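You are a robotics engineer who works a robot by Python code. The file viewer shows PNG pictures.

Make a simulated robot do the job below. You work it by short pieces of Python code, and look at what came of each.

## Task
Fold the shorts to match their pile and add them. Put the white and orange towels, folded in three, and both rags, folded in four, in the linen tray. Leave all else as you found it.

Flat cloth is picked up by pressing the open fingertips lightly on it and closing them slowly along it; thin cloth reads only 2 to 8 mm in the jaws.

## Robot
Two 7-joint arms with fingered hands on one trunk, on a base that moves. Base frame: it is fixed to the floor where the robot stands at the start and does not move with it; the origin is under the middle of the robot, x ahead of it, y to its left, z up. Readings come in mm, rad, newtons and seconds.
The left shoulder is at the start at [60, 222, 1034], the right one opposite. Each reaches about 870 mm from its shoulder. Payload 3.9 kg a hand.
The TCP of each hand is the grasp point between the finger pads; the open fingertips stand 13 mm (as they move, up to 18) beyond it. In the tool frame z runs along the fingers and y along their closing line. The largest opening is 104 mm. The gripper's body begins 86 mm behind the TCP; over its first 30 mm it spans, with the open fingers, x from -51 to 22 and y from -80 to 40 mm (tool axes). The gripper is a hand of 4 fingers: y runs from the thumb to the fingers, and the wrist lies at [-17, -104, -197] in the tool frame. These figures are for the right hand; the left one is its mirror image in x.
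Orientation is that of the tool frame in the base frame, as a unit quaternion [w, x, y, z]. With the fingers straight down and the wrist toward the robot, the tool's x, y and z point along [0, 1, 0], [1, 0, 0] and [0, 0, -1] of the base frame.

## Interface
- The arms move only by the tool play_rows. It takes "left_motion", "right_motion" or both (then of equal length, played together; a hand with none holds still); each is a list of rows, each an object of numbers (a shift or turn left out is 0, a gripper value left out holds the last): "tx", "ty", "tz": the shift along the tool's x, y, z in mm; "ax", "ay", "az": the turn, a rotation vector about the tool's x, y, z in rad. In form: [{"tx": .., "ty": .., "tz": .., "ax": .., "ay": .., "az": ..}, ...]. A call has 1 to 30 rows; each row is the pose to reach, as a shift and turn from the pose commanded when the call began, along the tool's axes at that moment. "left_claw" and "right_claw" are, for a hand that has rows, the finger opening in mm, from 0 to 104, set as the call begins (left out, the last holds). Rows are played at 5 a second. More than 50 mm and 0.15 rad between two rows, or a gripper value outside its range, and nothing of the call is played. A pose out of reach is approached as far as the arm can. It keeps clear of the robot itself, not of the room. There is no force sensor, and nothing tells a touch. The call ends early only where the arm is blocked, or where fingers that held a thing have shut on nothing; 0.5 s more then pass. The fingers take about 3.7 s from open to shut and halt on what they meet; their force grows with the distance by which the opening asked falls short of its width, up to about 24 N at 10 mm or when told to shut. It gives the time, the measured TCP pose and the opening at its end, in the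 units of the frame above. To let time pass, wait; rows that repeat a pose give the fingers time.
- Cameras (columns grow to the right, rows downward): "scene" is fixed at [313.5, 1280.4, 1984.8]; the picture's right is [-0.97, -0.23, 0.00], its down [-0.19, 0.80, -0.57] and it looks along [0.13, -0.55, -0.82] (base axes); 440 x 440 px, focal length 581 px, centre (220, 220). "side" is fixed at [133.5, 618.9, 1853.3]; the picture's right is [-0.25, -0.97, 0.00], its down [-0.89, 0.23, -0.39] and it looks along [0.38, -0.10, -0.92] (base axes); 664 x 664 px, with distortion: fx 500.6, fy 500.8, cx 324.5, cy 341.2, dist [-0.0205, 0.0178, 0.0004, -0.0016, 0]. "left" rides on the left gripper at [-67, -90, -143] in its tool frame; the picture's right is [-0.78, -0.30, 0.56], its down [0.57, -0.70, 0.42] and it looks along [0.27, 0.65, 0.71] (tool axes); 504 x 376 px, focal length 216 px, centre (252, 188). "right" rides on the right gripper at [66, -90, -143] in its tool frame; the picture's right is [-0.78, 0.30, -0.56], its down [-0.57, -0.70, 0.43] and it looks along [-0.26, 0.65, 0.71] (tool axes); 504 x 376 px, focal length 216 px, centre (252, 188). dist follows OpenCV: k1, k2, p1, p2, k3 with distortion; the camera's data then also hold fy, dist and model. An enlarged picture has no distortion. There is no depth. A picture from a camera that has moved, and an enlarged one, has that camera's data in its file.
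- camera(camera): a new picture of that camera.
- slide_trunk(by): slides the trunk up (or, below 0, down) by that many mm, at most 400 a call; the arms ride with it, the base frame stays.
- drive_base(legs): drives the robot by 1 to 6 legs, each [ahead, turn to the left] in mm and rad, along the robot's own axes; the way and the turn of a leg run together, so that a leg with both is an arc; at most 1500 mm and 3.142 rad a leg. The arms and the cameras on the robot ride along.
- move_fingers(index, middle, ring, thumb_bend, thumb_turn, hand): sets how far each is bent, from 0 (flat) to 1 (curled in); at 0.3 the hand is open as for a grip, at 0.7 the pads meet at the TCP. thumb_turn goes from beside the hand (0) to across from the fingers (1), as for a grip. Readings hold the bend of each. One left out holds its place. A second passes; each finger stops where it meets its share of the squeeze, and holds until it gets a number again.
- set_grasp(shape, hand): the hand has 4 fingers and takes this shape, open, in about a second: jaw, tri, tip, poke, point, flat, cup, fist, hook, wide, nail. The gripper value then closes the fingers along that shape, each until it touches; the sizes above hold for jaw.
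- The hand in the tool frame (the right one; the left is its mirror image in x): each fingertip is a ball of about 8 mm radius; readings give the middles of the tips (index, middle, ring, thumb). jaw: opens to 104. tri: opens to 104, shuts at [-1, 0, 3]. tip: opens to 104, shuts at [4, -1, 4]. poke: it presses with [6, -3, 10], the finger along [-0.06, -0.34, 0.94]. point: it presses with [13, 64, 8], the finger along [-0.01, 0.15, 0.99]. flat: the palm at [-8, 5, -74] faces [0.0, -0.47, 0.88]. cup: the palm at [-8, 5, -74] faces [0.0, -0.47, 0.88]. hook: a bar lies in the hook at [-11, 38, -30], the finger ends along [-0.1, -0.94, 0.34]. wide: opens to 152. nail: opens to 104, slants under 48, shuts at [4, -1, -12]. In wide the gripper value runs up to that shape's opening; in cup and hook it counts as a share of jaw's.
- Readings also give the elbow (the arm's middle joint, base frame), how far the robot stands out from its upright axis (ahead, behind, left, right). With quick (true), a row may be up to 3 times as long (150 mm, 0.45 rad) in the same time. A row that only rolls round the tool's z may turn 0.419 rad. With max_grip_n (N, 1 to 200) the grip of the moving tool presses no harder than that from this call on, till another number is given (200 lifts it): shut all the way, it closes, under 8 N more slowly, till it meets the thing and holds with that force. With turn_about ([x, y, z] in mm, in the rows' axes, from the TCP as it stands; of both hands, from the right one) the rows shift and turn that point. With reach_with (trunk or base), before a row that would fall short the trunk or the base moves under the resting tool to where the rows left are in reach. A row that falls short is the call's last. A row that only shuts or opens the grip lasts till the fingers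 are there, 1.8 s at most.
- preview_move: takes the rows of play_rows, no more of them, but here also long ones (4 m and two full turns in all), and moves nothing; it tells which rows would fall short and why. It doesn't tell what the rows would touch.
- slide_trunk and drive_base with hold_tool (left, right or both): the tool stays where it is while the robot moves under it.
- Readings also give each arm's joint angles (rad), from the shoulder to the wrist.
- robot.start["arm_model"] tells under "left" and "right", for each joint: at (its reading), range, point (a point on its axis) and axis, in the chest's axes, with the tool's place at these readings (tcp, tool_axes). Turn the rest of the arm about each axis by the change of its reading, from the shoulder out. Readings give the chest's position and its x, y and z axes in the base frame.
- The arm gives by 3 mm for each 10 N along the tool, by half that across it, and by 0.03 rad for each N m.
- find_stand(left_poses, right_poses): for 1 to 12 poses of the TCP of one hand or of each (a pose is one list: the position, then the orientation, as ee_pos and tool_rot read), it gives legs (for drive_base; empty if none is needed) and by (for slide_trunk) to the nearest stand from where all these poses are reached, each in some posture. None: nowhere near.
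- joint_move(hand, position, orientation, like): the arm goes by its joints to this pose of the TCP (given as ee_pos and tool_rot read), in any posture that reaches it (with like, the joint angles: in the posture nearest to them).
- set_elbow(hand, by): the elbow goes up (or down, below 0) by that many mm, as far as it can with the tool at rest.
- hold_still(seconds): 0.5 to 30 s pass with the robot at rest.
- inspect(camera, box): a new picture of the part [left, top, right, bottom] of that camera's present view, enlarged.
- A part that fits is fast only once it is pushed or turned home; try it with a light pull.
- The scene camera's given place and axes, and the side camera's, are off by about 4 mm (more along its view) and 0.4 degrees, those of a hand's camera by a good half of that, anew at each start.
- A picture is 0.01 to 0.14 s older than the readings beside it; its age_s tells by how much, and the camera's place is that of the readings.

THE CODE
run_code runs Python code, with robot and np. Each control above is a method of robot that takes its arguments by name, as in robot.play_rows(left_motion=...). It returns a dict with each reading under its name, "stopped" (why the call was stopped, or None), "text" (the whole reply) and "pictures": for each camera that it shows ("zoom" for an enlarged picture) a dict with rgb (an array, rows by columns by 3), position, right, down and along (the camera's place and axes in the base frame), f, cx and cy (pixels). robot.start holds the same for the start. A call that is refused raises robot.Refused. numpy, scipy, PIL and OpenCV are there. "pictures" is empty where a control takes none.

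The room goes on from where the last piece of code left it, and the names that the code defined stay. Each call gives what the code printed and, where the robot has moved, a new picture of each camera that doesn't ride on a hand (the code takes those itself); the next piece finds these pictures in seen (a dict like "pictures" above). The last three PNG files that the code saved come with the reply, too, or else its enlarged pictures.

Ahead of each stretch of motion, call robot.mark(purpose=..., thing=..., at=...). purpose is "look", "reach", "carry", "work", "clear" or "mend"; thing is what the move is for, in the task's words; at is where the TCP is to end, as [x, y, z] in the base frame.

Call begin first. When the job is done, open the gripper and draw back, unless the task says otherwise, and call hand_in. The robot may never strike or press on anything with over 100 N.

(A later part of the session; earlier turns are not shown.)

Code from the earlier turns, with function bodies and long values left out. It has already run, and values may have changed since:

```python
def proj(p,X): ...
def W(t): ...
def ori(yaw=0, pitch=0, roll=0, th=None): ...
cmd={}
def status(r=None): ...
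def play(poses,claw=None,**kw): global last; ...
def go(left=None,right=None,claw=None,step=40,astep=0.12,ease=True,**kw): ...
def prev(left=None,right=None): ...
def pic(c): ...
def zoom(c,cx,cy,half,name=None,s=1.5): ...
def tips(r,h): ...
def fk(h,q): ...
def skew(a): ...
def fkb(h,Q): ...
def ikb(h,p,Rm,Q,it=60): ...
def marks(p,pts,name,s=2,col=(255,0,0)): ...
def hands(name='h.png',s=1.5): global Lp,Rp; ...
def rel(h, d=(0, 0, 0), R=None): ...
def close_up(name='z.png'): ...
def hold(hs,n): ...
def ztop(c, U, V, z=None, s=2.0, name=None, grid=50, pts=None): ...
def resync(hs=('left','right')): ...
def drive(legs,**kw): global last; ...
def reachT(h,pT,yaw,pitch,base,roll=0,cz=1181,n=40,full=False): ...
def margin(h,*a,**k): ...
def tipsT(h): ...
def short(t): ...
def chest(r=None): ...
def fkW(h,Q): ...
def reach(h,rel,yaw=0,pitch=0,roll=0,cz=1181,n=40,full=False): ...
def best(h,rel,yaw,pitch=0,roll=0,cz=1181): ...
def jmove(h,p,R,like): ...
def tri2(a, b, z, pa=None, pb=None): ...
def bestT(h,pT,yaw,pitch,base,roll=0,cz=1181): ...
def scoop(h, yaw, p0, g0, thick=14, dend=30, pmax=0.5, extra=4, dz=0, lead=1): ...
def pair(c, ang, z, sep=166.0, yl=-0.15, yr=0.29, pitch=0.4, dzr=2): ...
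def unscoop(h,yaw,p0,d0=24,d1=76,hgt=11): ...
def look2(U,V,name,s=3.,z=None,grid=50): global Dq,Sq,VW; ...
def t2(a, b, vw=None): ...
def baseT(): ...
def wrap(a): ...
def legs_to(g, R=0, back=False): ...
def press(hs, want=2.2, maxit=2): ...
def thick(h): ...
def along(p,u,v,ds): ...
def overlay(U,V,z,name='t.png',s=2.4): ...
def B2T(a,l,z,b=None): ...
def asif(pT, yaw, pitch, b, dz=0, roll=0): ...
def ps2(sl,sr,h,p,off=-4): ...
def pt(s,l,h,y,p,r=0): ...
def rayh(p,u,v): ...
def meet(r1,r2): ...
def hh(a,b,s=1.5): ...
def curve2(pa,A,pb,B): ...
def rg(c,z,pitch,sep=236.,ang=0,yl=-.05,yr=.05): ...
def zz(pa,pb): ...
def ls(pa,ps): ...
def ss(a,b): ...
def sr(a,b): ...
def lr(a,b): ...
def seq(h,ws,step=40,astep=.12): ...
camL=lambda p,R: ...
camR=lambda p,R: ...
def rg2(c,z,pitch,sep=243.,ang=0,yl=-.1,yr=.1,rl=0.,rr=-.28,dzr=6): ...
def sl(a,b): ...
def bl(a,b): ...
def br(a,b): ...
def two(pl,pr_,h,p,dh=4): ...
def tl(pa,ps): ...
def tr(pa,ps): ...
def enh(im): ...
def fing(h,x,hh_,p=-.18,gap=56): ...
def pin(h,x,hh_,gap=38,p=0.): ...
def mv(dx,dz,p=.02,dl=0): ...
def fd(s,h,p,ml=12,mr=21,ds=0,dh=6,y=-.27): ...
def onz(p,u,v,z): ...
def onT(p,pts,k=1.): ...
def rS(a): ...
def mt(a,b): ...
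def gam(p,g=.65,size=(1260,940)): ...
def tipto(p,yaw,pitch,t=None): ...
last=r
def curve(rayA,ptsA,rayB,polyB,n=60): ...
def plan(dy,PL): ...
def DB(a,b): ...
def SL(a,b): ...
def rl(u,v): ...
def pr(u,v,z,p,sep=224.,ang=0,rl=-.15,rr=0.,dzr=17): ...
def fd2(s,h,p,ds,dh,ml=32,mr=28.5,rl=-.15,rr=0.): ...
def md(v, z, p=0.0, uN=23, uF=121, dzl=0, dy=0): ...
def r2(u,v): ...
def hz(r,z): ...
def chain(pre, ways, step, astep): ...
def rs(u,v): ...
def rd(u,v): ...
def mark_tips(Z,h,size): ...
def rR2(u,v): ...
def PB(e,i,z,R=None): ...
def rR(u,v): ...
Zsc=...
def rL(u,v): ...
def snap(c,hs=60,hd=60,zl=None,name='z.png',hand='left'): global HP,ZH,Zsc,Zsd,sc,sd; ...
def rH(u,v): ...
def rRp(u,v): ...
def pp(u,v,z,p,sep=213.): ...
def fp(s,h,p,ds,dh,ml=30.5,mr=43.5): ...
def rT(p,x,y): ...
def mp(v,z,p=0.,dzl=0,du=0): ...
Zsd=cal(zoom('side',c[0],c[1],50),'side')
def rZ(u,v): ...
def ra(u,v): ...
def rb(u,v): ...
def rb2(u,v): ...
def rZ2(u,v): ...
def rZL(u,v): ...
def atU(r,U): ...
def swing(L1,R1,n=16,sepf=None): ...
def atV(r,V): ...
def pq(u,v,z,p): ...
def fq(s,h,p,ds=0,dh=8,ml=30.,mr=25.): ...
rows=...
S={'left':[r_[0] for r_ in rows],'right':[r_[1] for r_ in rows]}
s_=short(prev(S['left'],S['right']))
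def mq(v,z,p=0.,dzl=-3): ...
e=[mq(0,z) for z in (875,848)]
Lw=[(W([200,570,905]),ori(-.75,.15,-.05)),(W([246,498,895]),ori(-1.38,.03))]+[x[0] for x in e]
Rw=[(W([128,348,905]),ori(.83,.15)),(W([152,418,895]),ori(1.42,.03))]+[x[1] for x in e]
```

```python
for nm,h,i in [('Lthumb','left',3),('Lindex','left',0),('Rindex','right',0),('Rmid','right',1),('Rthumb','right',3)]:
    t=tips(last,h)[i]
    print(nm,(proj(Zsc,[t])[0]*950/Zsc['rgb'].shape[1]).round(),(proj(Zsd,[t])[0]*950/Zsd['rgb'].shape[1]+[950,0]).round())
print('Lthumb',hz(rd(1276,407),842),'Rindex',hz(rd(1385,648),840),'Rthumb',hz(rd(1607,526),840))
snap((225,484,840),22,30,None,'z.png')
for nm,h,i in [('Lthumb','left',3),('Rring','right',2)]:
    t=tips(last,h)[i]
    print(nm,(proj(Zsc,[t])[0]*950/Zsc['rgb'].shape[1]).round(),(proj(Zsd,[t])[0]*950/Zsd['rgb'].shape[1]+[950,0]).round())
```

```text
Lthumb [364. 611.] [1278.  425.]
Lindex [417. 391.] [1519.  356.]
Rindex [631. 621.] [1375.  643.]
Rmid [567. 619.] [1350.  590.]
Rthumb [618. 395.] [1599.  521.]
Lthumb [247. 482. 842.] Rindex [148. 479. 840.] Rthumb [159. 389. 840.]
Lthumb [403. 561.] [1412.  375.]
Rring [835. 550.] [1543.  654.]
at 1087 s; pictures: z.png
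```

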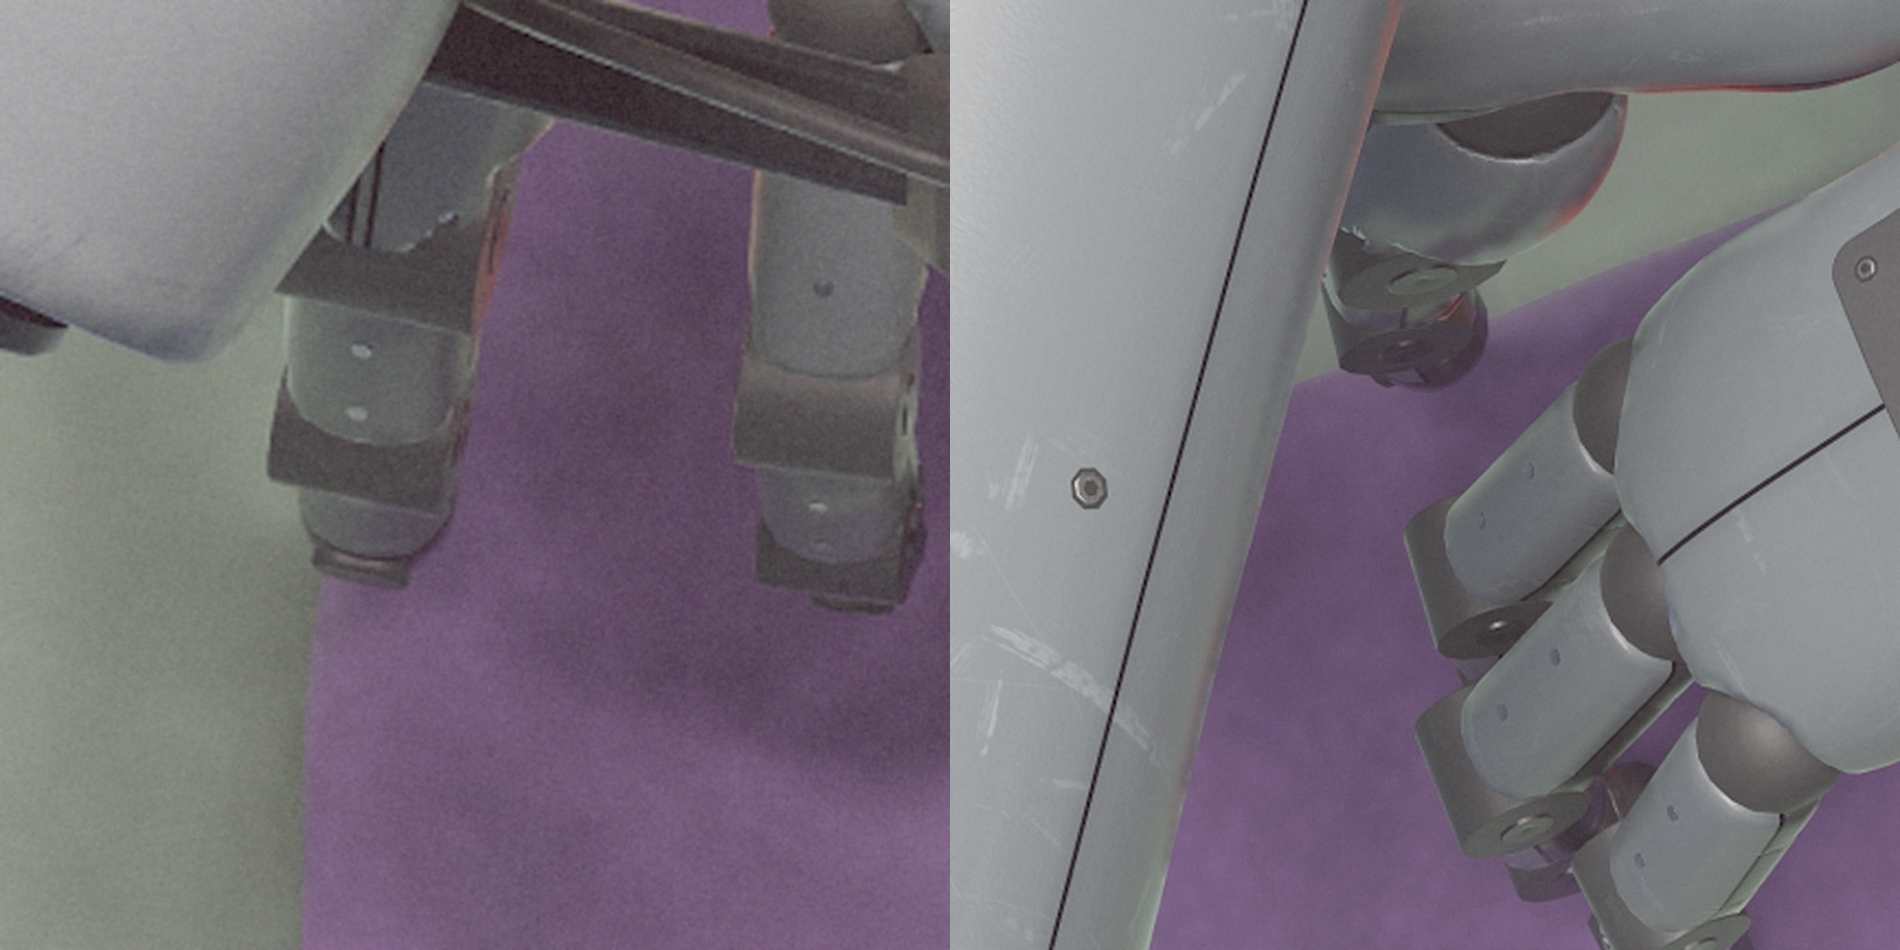

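```python
print(mt(rs(380,510),rd(1440,338)))
mn=np.array([103.,440.])
def mq(v,z,p=0.,dzl=-3): return md(v,z,p,uN=56,uF=132.5,dzl=dzl)
e=[mq(0,z) for z in (845,841,838,835)]
S={'left':[x[0] for x in e],'right':[x[1] for x in e]}
e2=mq(0,975)
s_=short(prev(S['left']+[e2[0]],S['right']+[e2[1]]));print(s_)
if s_.startswith('every'):
    play(S)
    status()
    press(['left','right'],2.4)
    status()
    snap((200,438,840),70,80)
    hands('h.png',1.9)
```

```text
(array([243., 479., 844.]), np.float64(0.1))
every row is in reach
left T [236.4 440.2 833. ] err [0.9 0.4 1. ] rot err 0.006 gap 72.2 elb [ -73.  666. 1089.] q [ 1.07  0.5  -0.91  0.98  1.68 -1.2  -1.1 ]
right T [159.8 440.  836.5] err [0.8 0.2 1.5] rot err 0.006 gap 72.5 elb [ -62.   93. 1127.] q [ 1.24  0.54 -1.34  1.35  1.79 -0.84 -0.72]
base [-423.  381.] -0.004 chest z 1185.6 t 1088.1 stopped None
give {'left': np.float64(1.5), 'right': np.float64(1.8)} z {'left': 830.6, 'right': 836.8}
left T [236.2 439.9 830.6] err [ 0.7 -0.   1.5] rot err 0.006 gap 72.2 elb [ -73.  666. 1088.] q [ 1.07  0.5  -0.91  0.98  1.68 -1.19 -1.11]
right T [160.  440.1 836.8] err [1.  0.3 1.8] rot err 0.007 gap 72.9 elb [ -62.   92. 1127.] q [ 1.24  0.55 -1.34  1.36  1.79 -0.84 -0.72]
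base [-423.  381.] -0.004 chest z 1185.5 t 1089.1 stopped None
at 1089 s; pictures: scene, side, z.png, h.png
```

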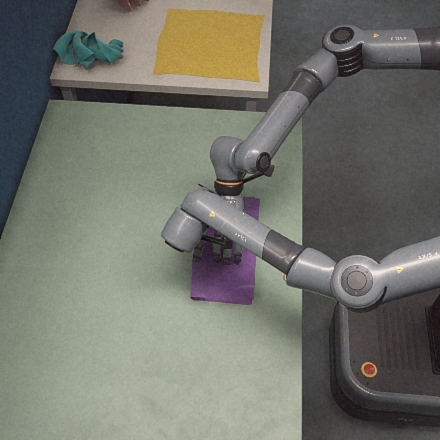

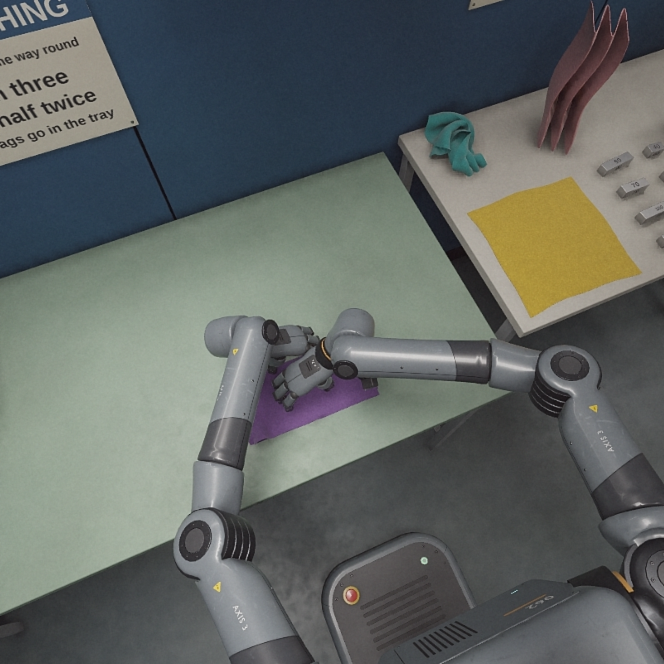

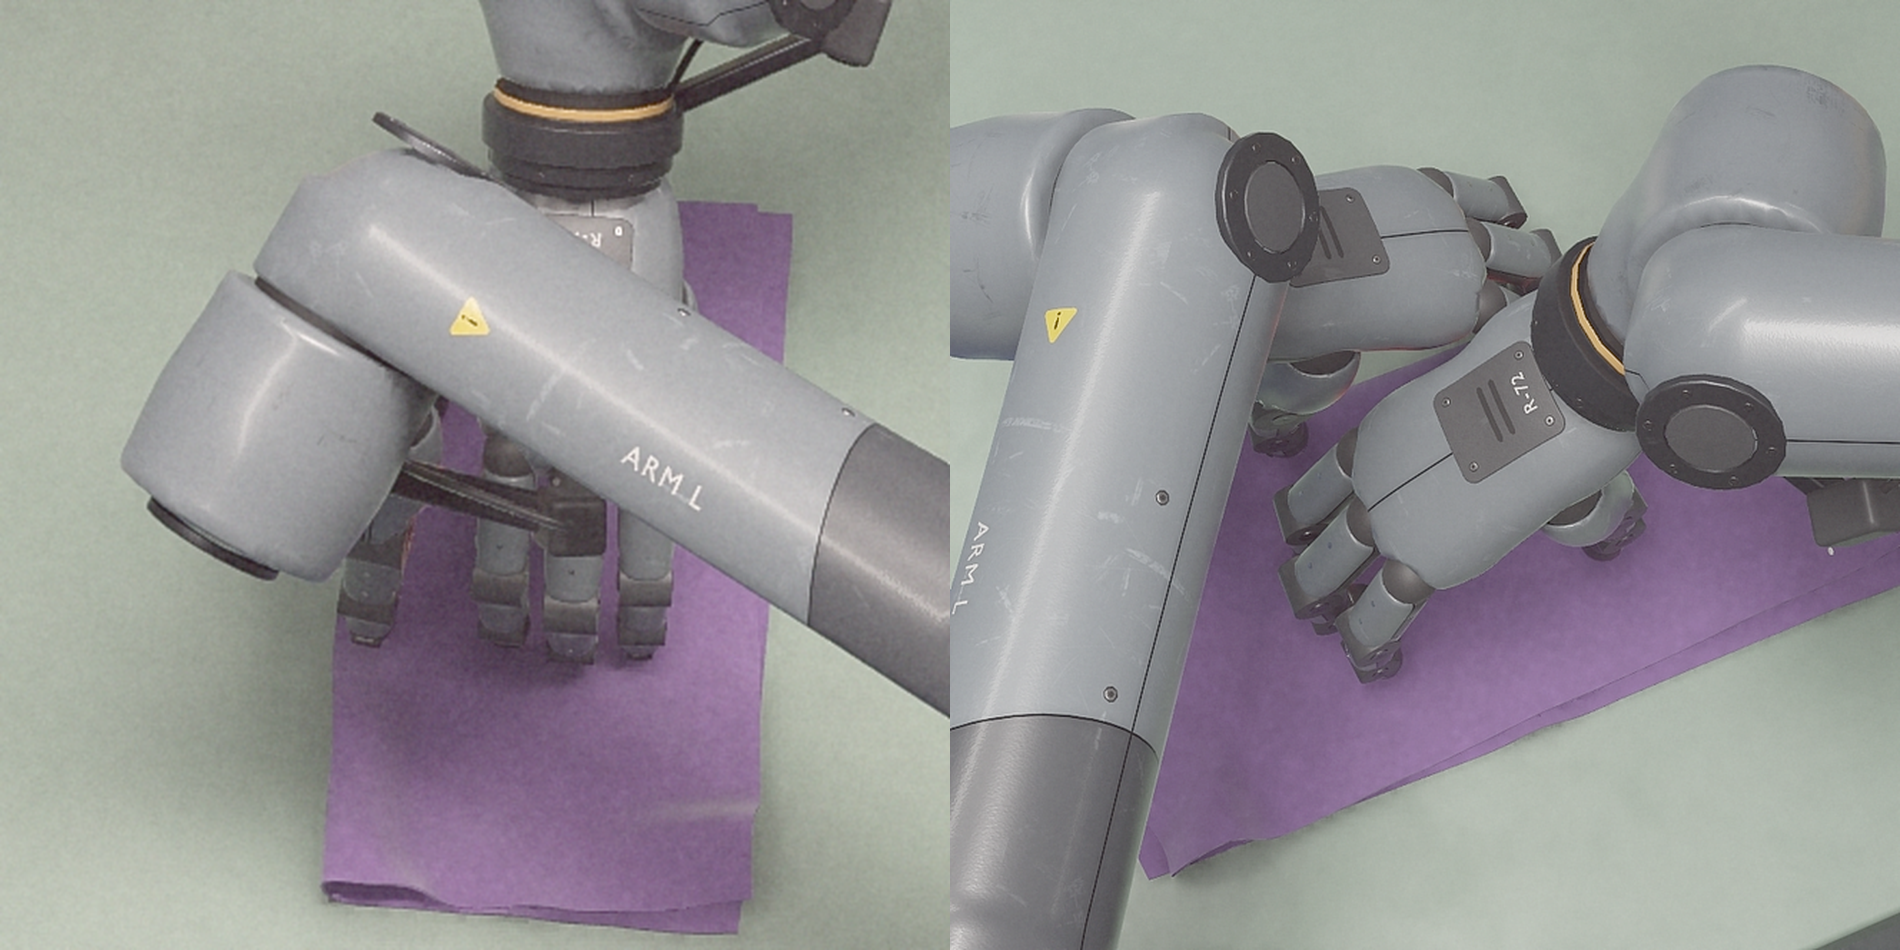

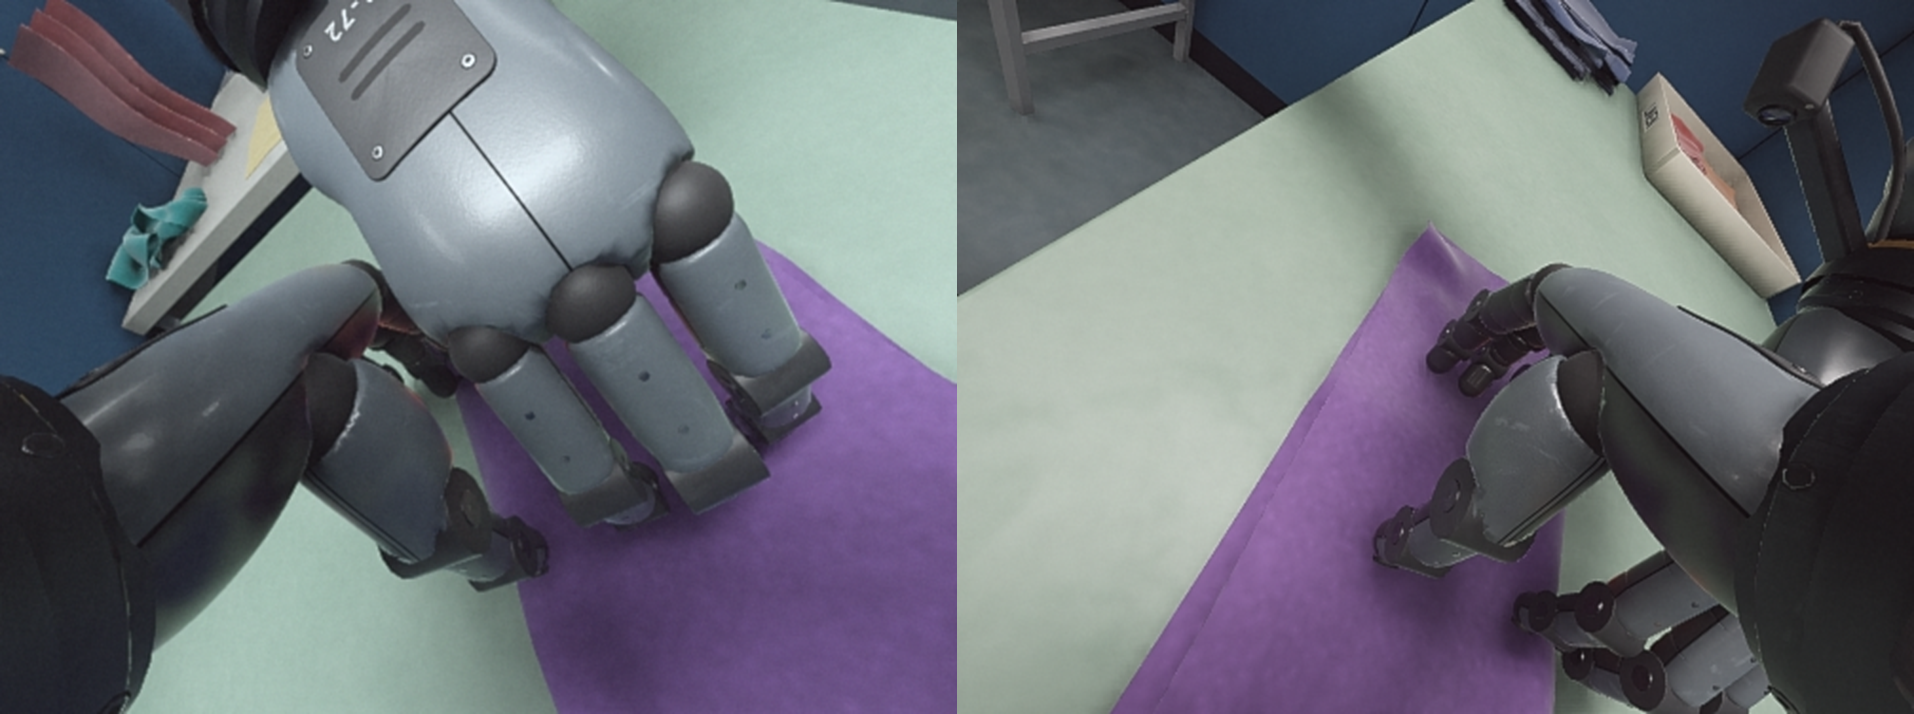

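```python
robot.mark(purpose='work',thing='purple rag',at=[float(x) for x in mq(0,965)[1][0]])
Lc=(cmd['left'][0]+[0,0,-.7],ori(-np.pi/2,.012));Rc=(cmd['right'][0]+[0,0,-.5],ori(np.pi/2,.012))
play({'left':[Lc]*14,'right':[Rc]*14},claw=dict(left=0,right=0))
status();print(thick('left'),thick('right'))
snap((200,438,840),70,80)
hands('h.png',1.9)
```

```text
left T [235.8 440.1 830.8] err [0.3 0.2 2.4] rot err 0.005 gap 0.0 elb [ -73.  665. 1087.] q [ 1.06  0.49 -0.9   0.97  1.68 -1.2  -1.13]
right T [160.2 440.5 837.6] err [1.2 0.7 3.1] rot err 0.006 gap 0.0 elb [ -62.   92. 1127.] q [ 1.24  0.55 -1.34  1.36  1.78 -0.84 -0.72]
base [-423.  381.] -0.004 chest z 1185.5 t 1092.4 stopped None
[4.9 8.1] [ 5.9 10.8]
at 1093 s; pictures: scene, side, z.png, h.png
```

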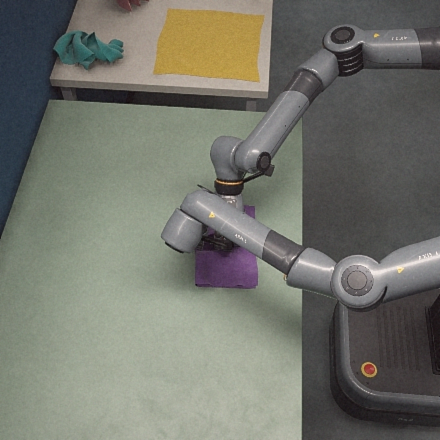

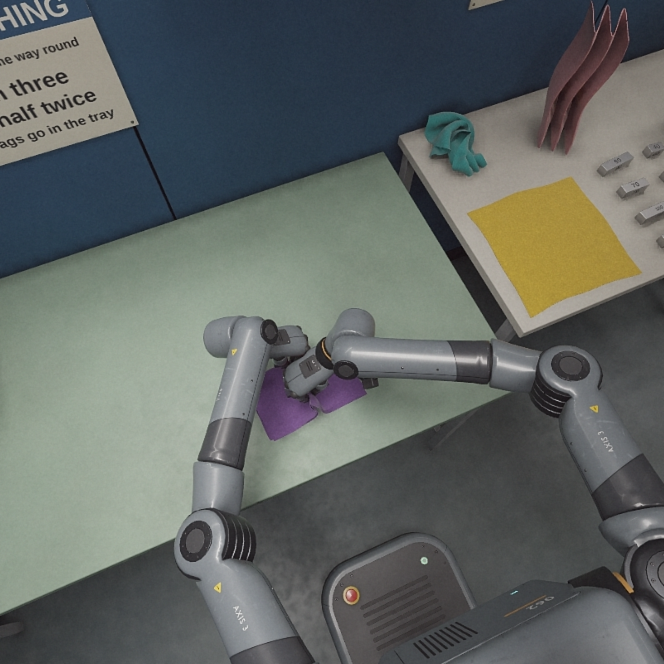

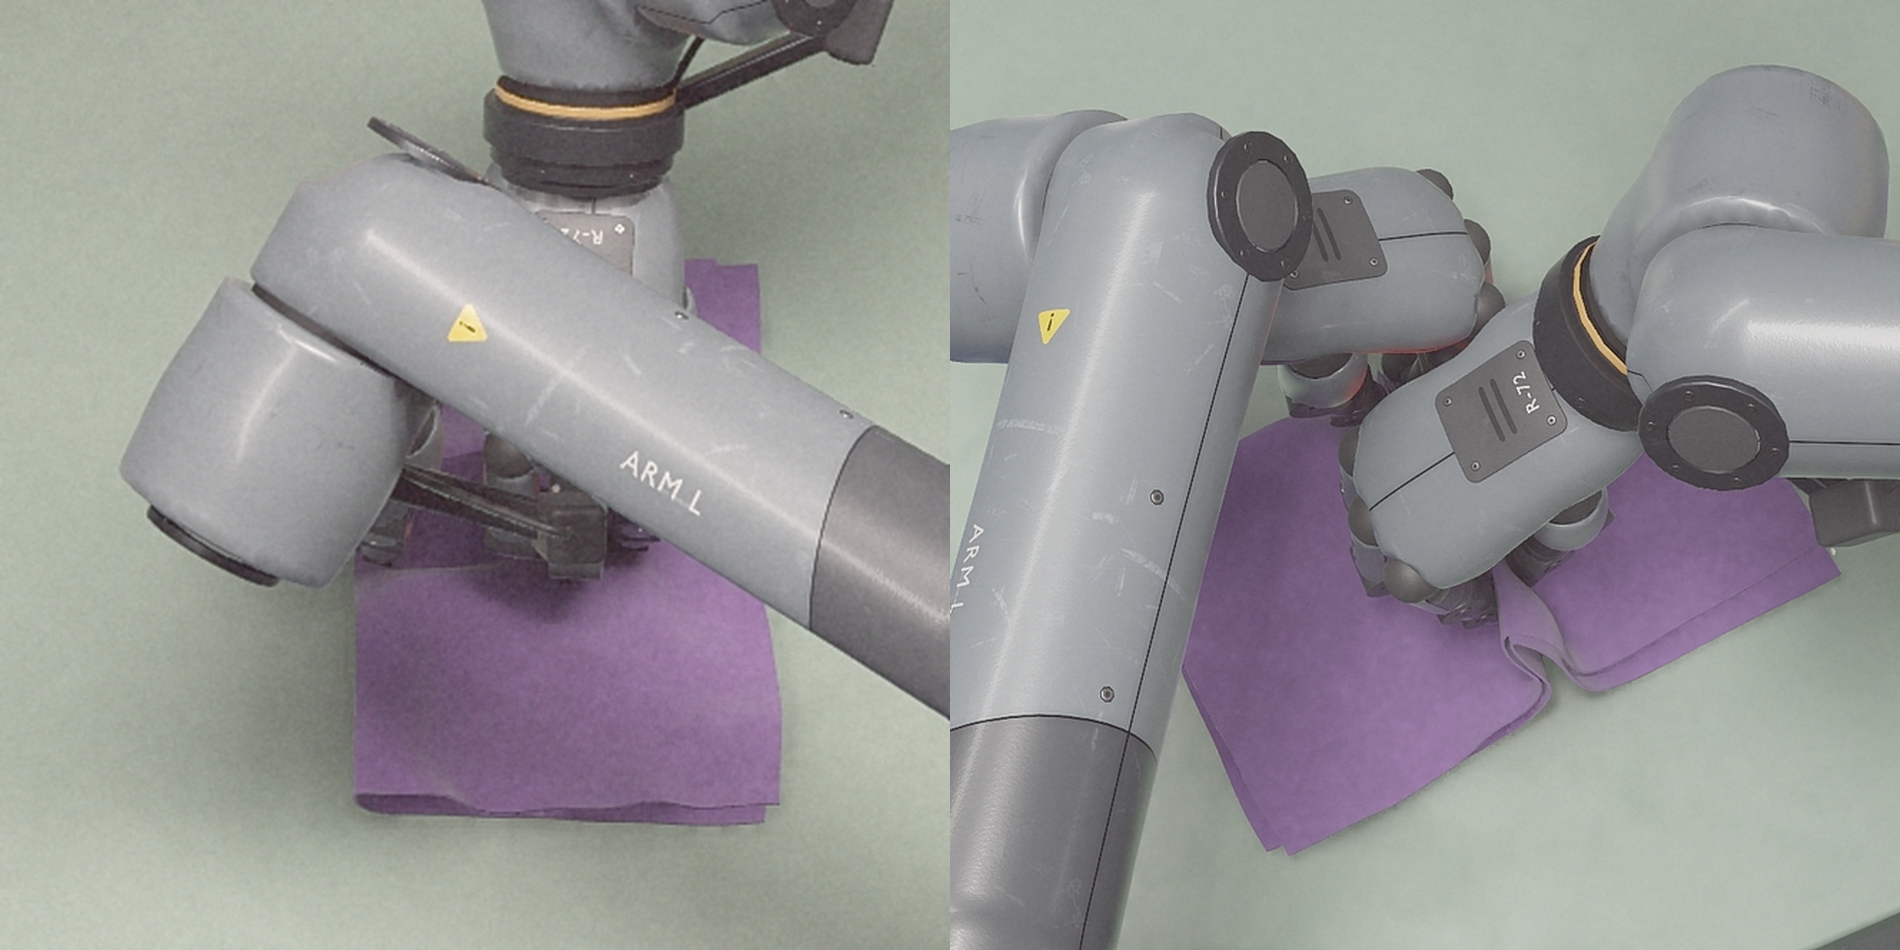

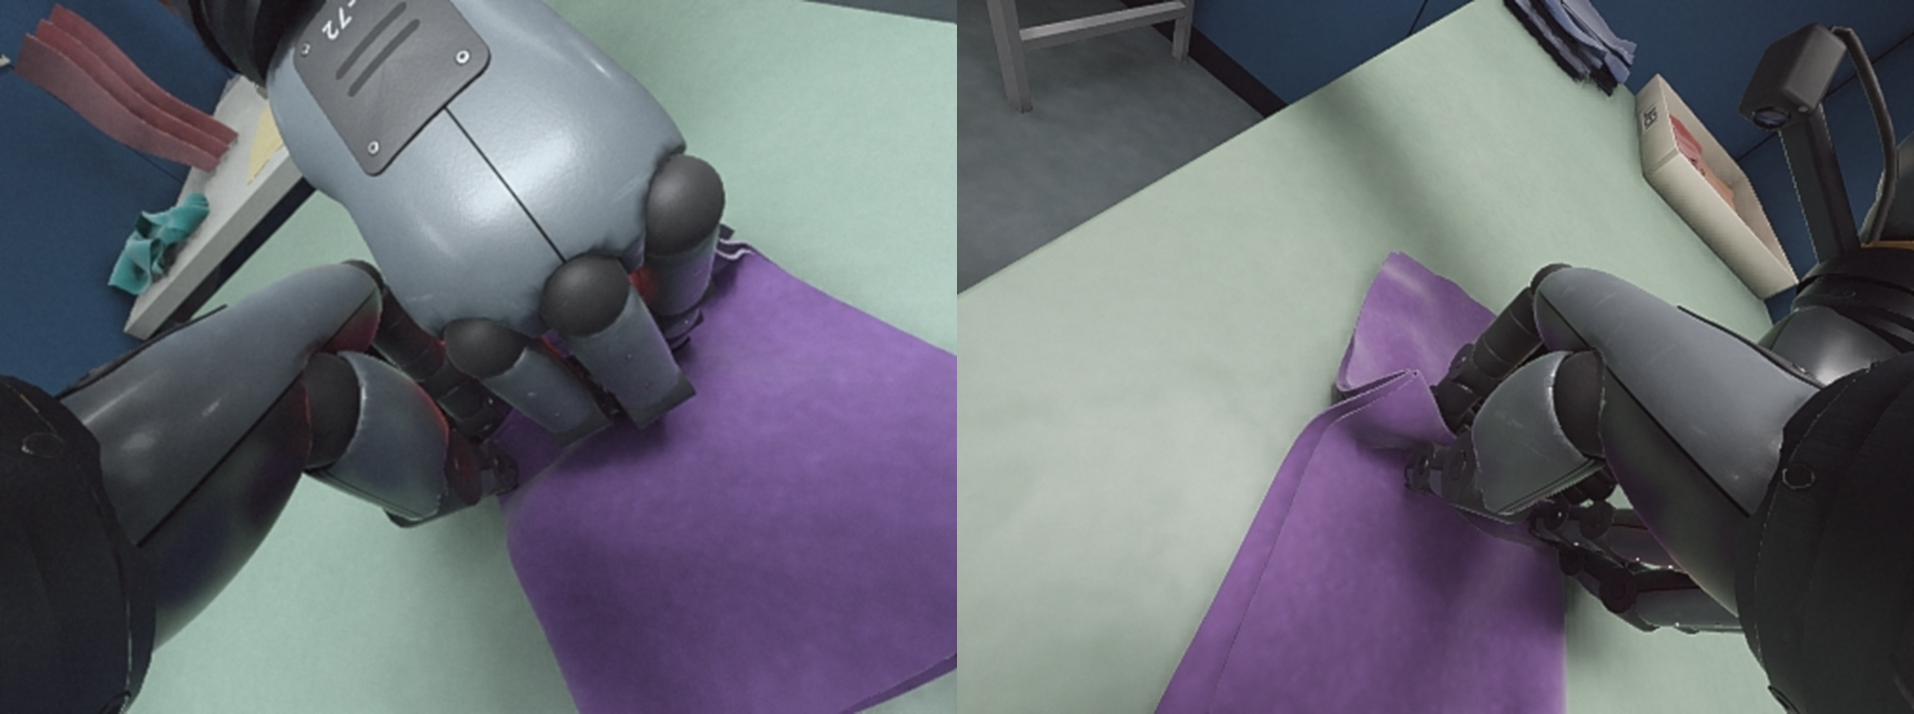

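```python
print('L leg: tube',hz(rs(357,800),829),'top',hz(rs(779,803),826),'low',hz(rs(765,821),823),hz(rd(1268,850),823))
print('R leg: low',hz(rs(760,265),823),hz(rd(1840,573),823),'top',hz(rs(715,259),826))
print('apex',mt(rd(1508,640),rRp(1415,372)))
print(tipsT('left'),tipsT('right'))
snap((130,438,845),30,30,45,hand='right')
```

```text
L leg: tube [236. 549. 829.] top [ 97. 537. 826.] low [101. 543. 823.] [101. 542. 823.]
R leg: low [113. 316. 823.] [114. 316. 823.] top [130. 317. 826.]
apex (array([128., 440., 867.]), np.float64(2.8))
[[228. 435. 826.]
 [248. 435. 826.]
 [265. 440. 830.]
 [234. 453. 827.]] [[152. 440. 833.]
 [172. 445. 833.]
 [190. 444. 838.]
 [162. 423. 833.]]
at 1093 s; pictures: z.png, z2.png
```

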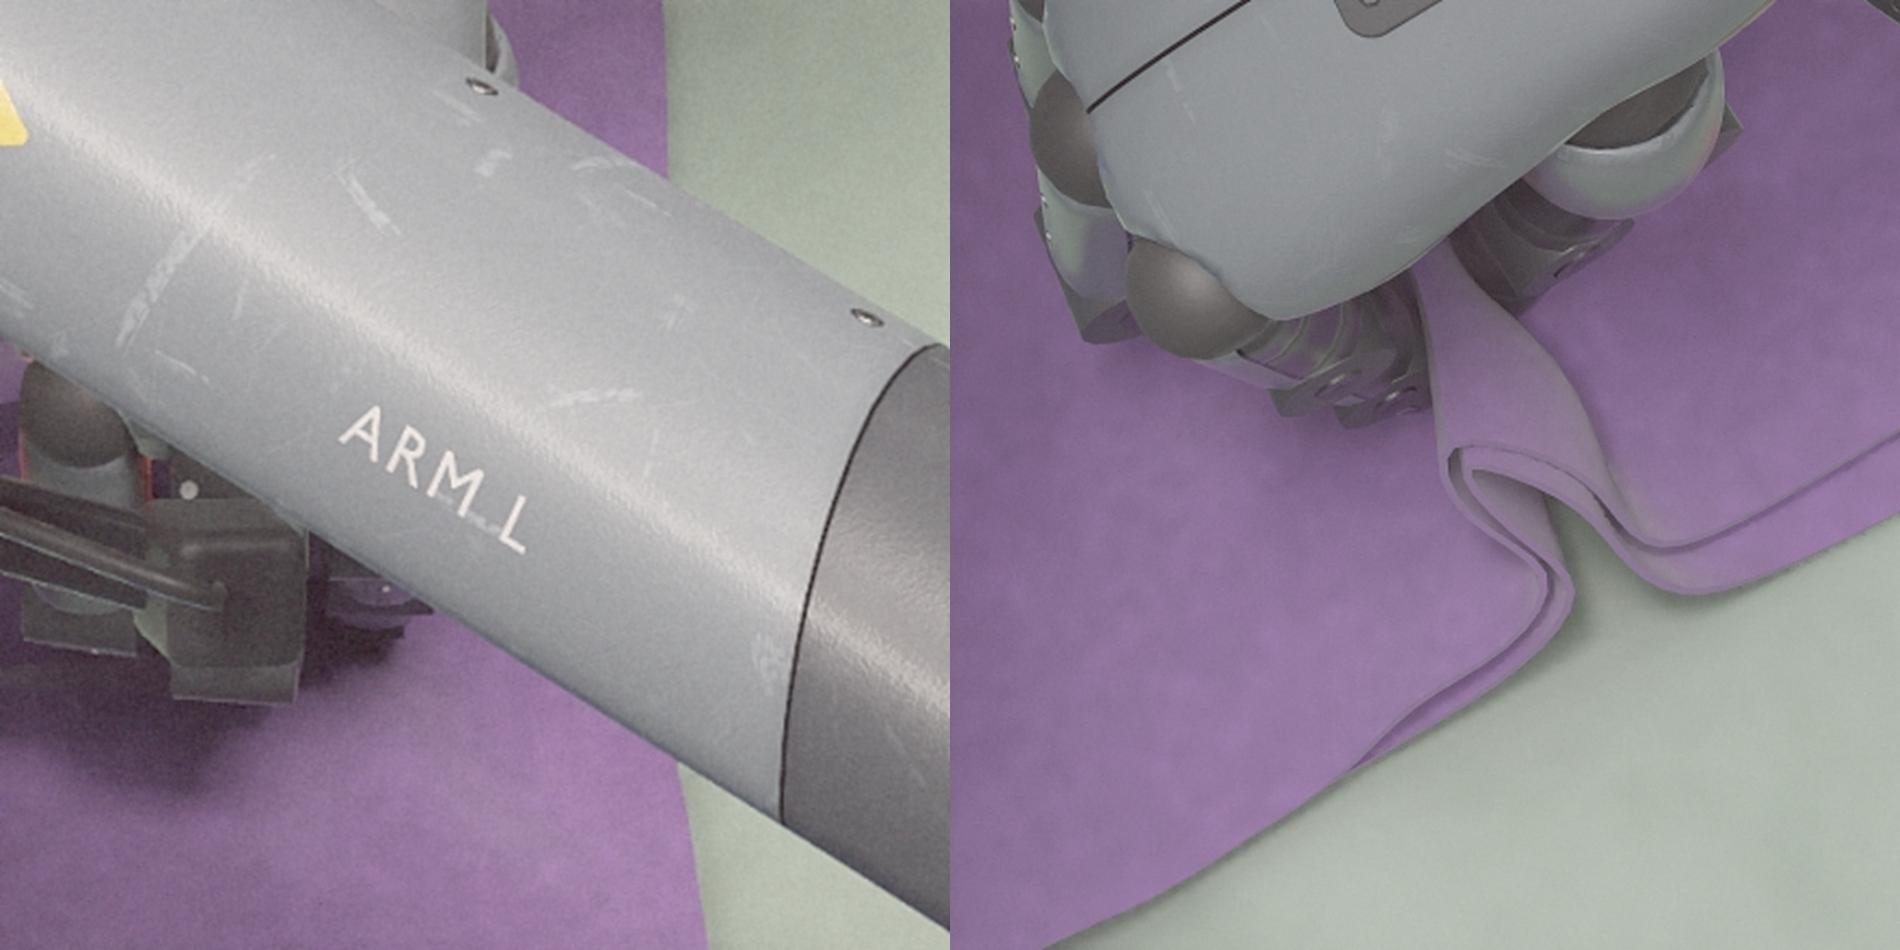

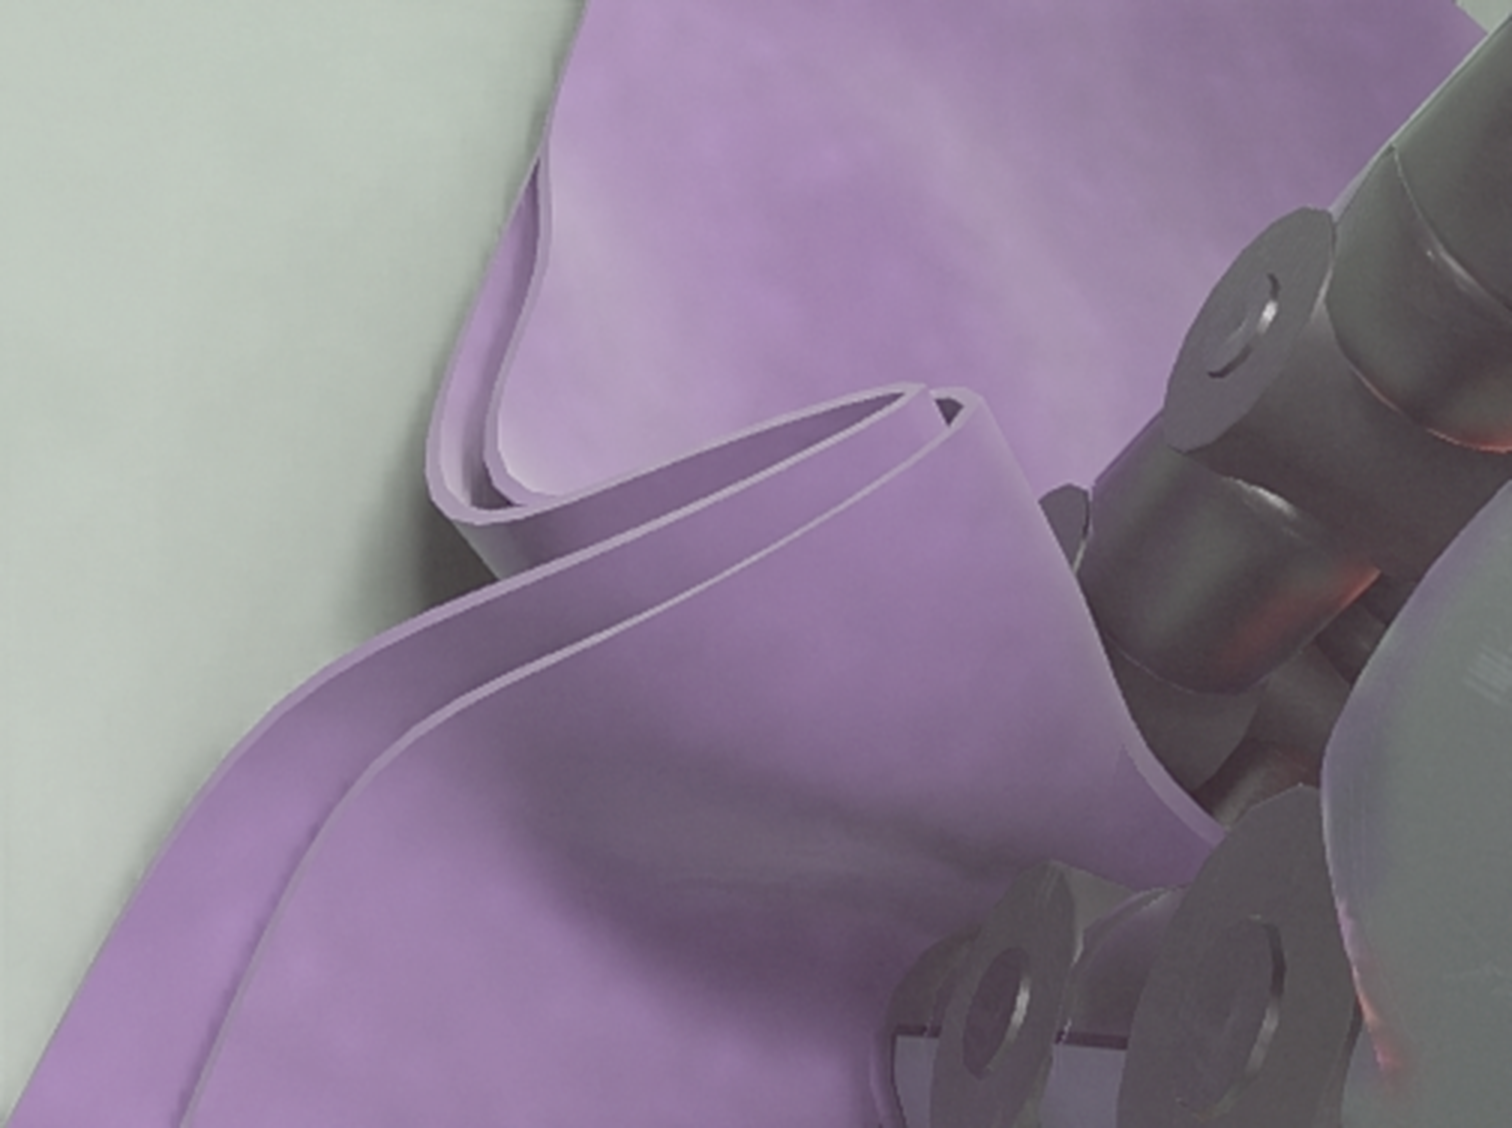

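```python
e=[mq(0,z,dzl=-6) for z in (850,975)]
go(left=[x[0] for x in e],right=[x[1] for x in e],step=16)
status();print(thick('left'),thick('right'))
snap((185,438,920),60,70)
hands('h.png',1.9)
```

```text
left T [236.5 439.9 969.6] err [1.  0.1 0.6] rot err 0.007 gap 0.0 elb [ -66.  695. 1141.] q [ 1.2   0.64 -0.84  1.19  1.74 -1.35 -0.91]
right T [160.1 439.7 973.9] err [ 1.2 -0.1 -1.1] rot err 0.003 gap 0.0 elb [ -58.   73. 1191.] q [ 1.4   0.67 -1.23  1.51  1.86 -1.01 -0.57]
base [-423.  381.] -0.004 chest z 1186.3 t 1096.1 stopped None
[4.9 7.2] [4. 7.]
at 1098 s; pictures: scene, side, z.png, h.png
```

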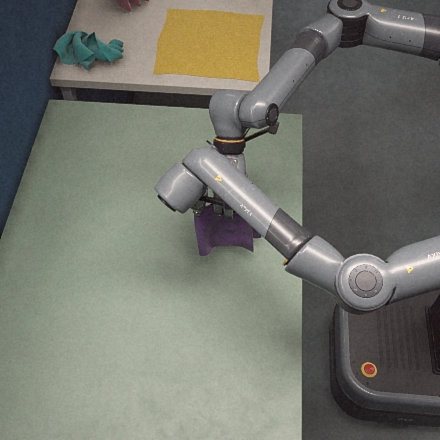

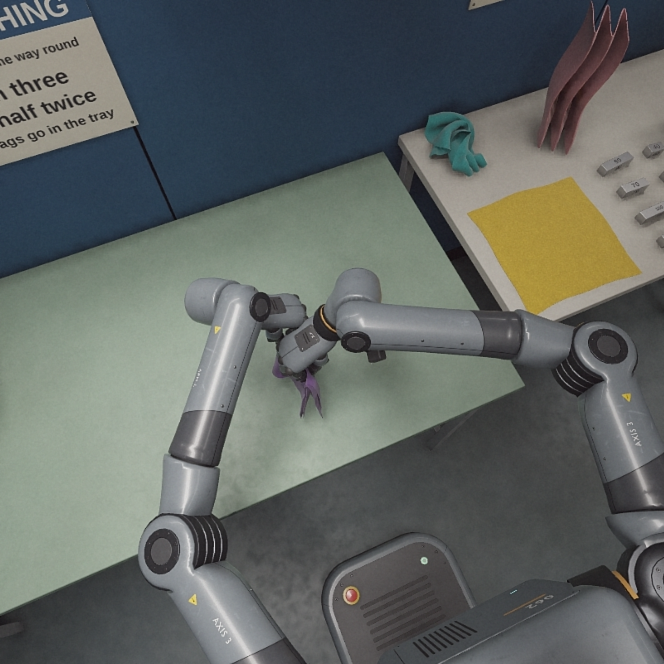

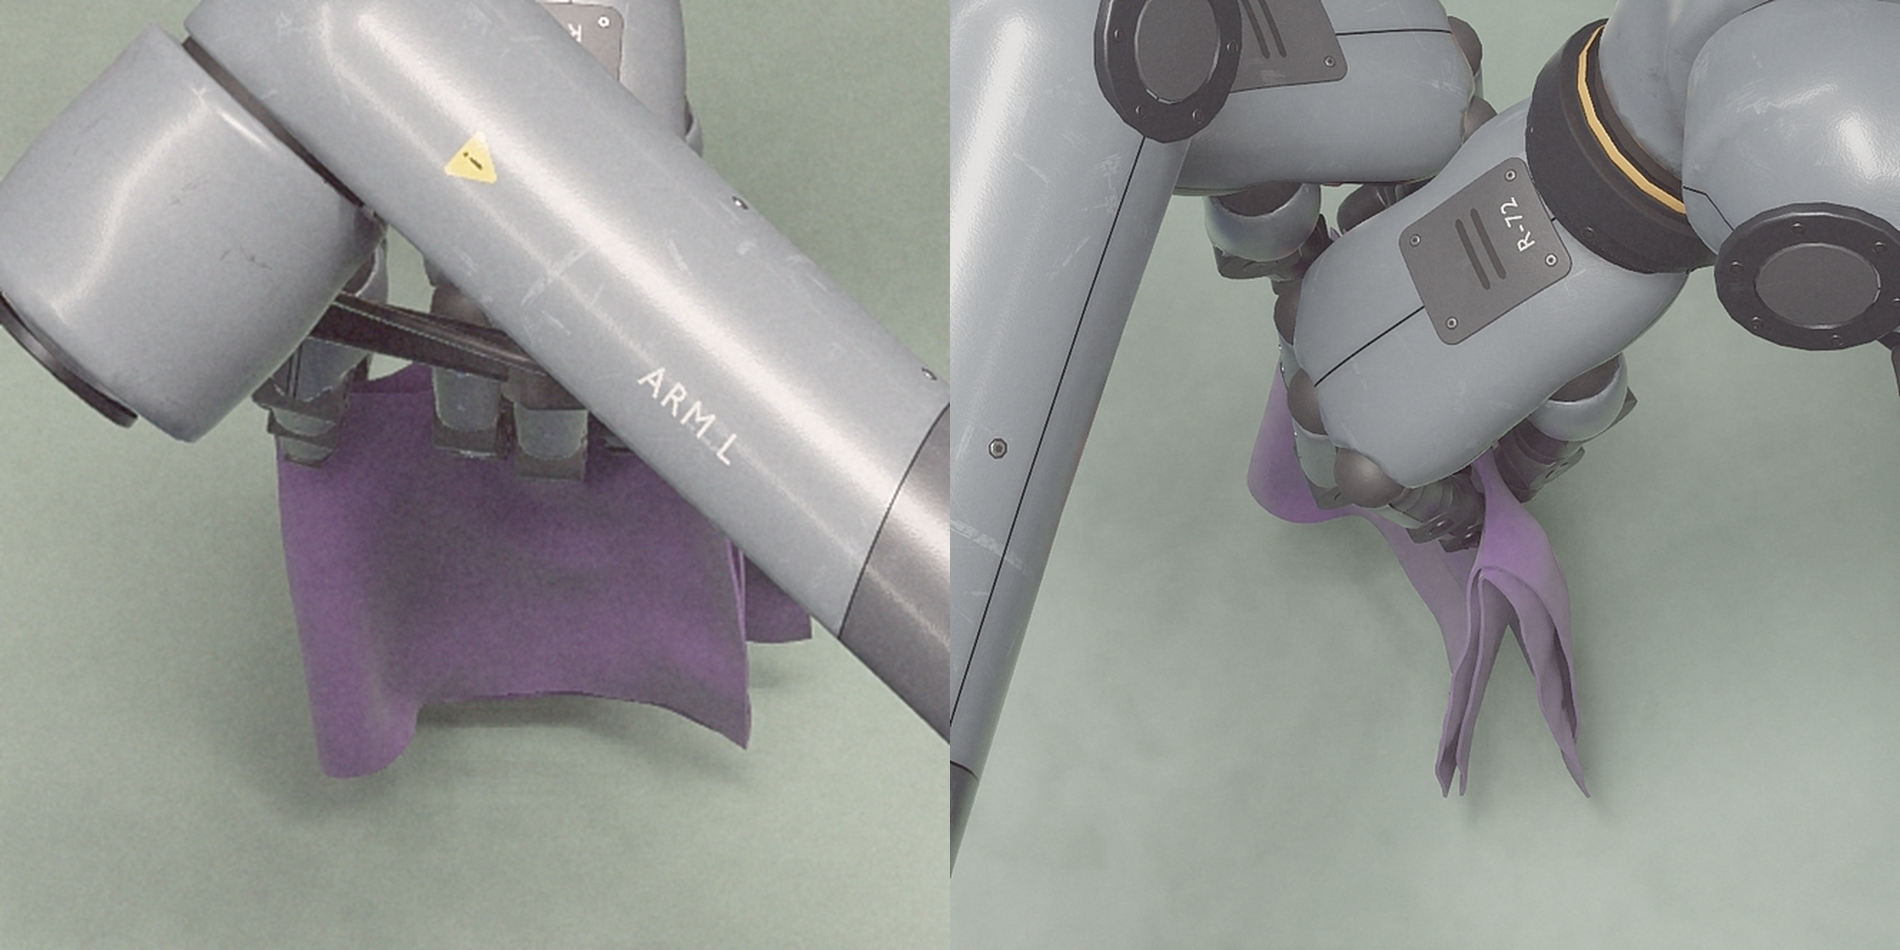

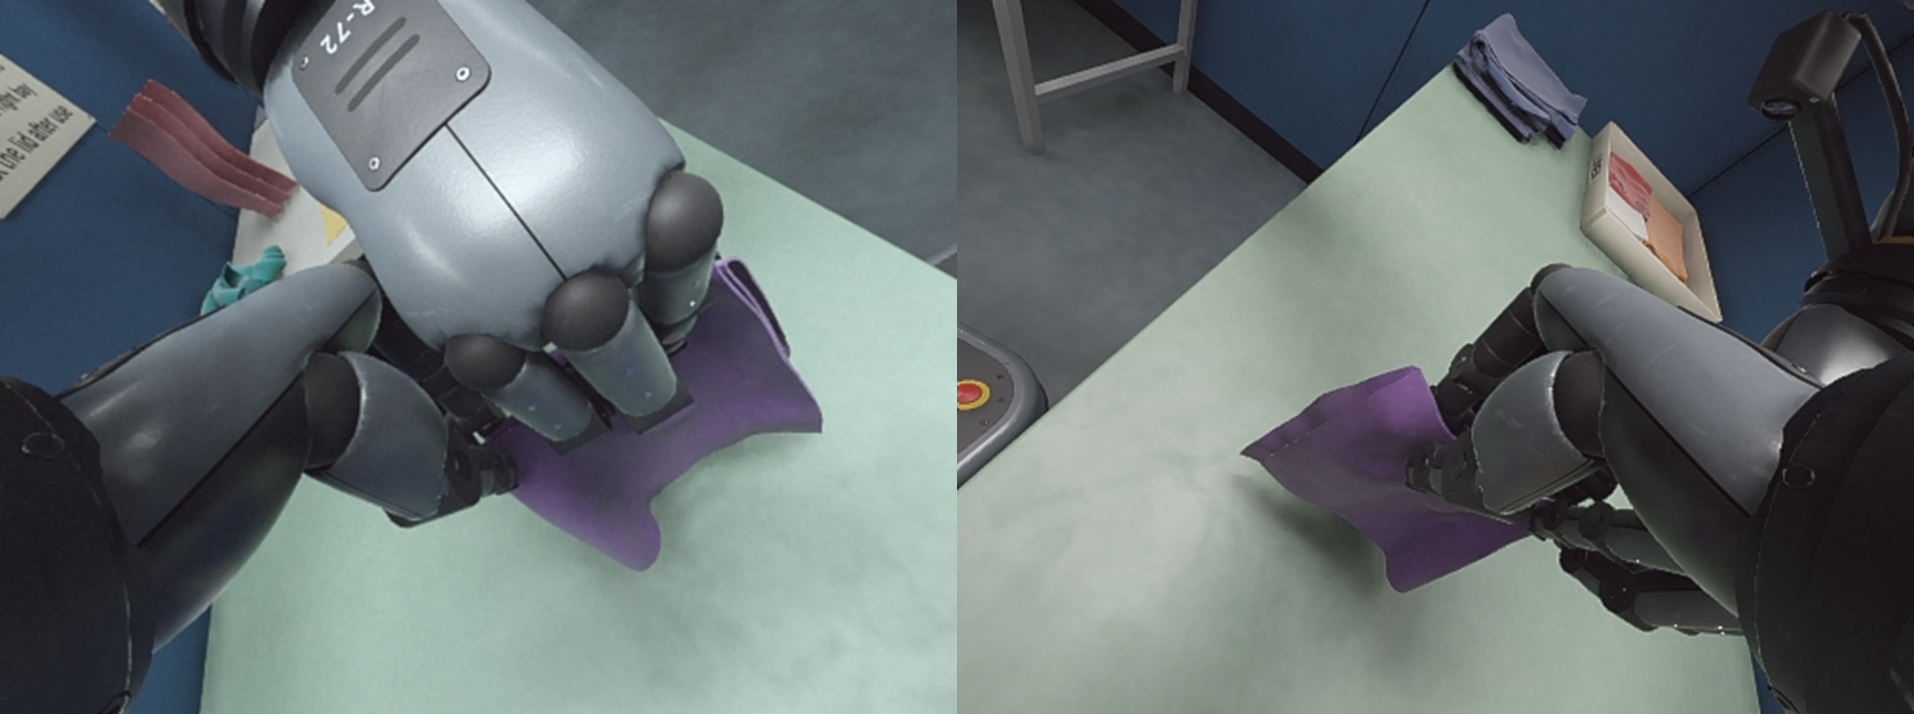

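```python
print('Lleg corner',mt(rs(747,747),rd(1447,797)),'Rleg corner',mt(rs(811,637),rd(1588,797)),'Lleg tube',mt(rs(345,777),rd(1285,520)))
print('Rleg corner',mt(rs(811,637),rRp(1240,455)),'Rleg tube',[hz(rRp(1403,590),z) for z in (840,850,860)])
print(tipsT('left'),tipsT('right'))
snap((235,440,975),30,30,50,hand='left')
HP=pic('right');c3=proj(HP,[W([200,425,920])])[0];ZH=zoom('right',c3[0],c3[1],110);gam(ZH,.55,(1512,1128)).save('z3.png')
```

```text
Lleg corner (array([111., 468., 853.]), np.float64(0.2)) Rleg corner (array([ 95., 429., 853.]), np.float64(0.1)) Lleg tube (array([223., 479., 835.]), np.float64(8.9))
Rleg corner (array([ 97., 430., 855.]), np.float64(4.3)) Rleg tube [array([238., 410., 840.]), array([233., 408., 850.]), array([228., 406., 860.])]
[[228. 435. 965.]
 [248. 436. 965.]
 [265. 439. 969.]
 [235. 453. 966.]] [[153. 442. 970.]
 [171. 444. 970.]
 [190. 443. 974.]
 [161. 426. 972.]]
at 1098 s; pictures: z.png, z2.png, z3.png
```

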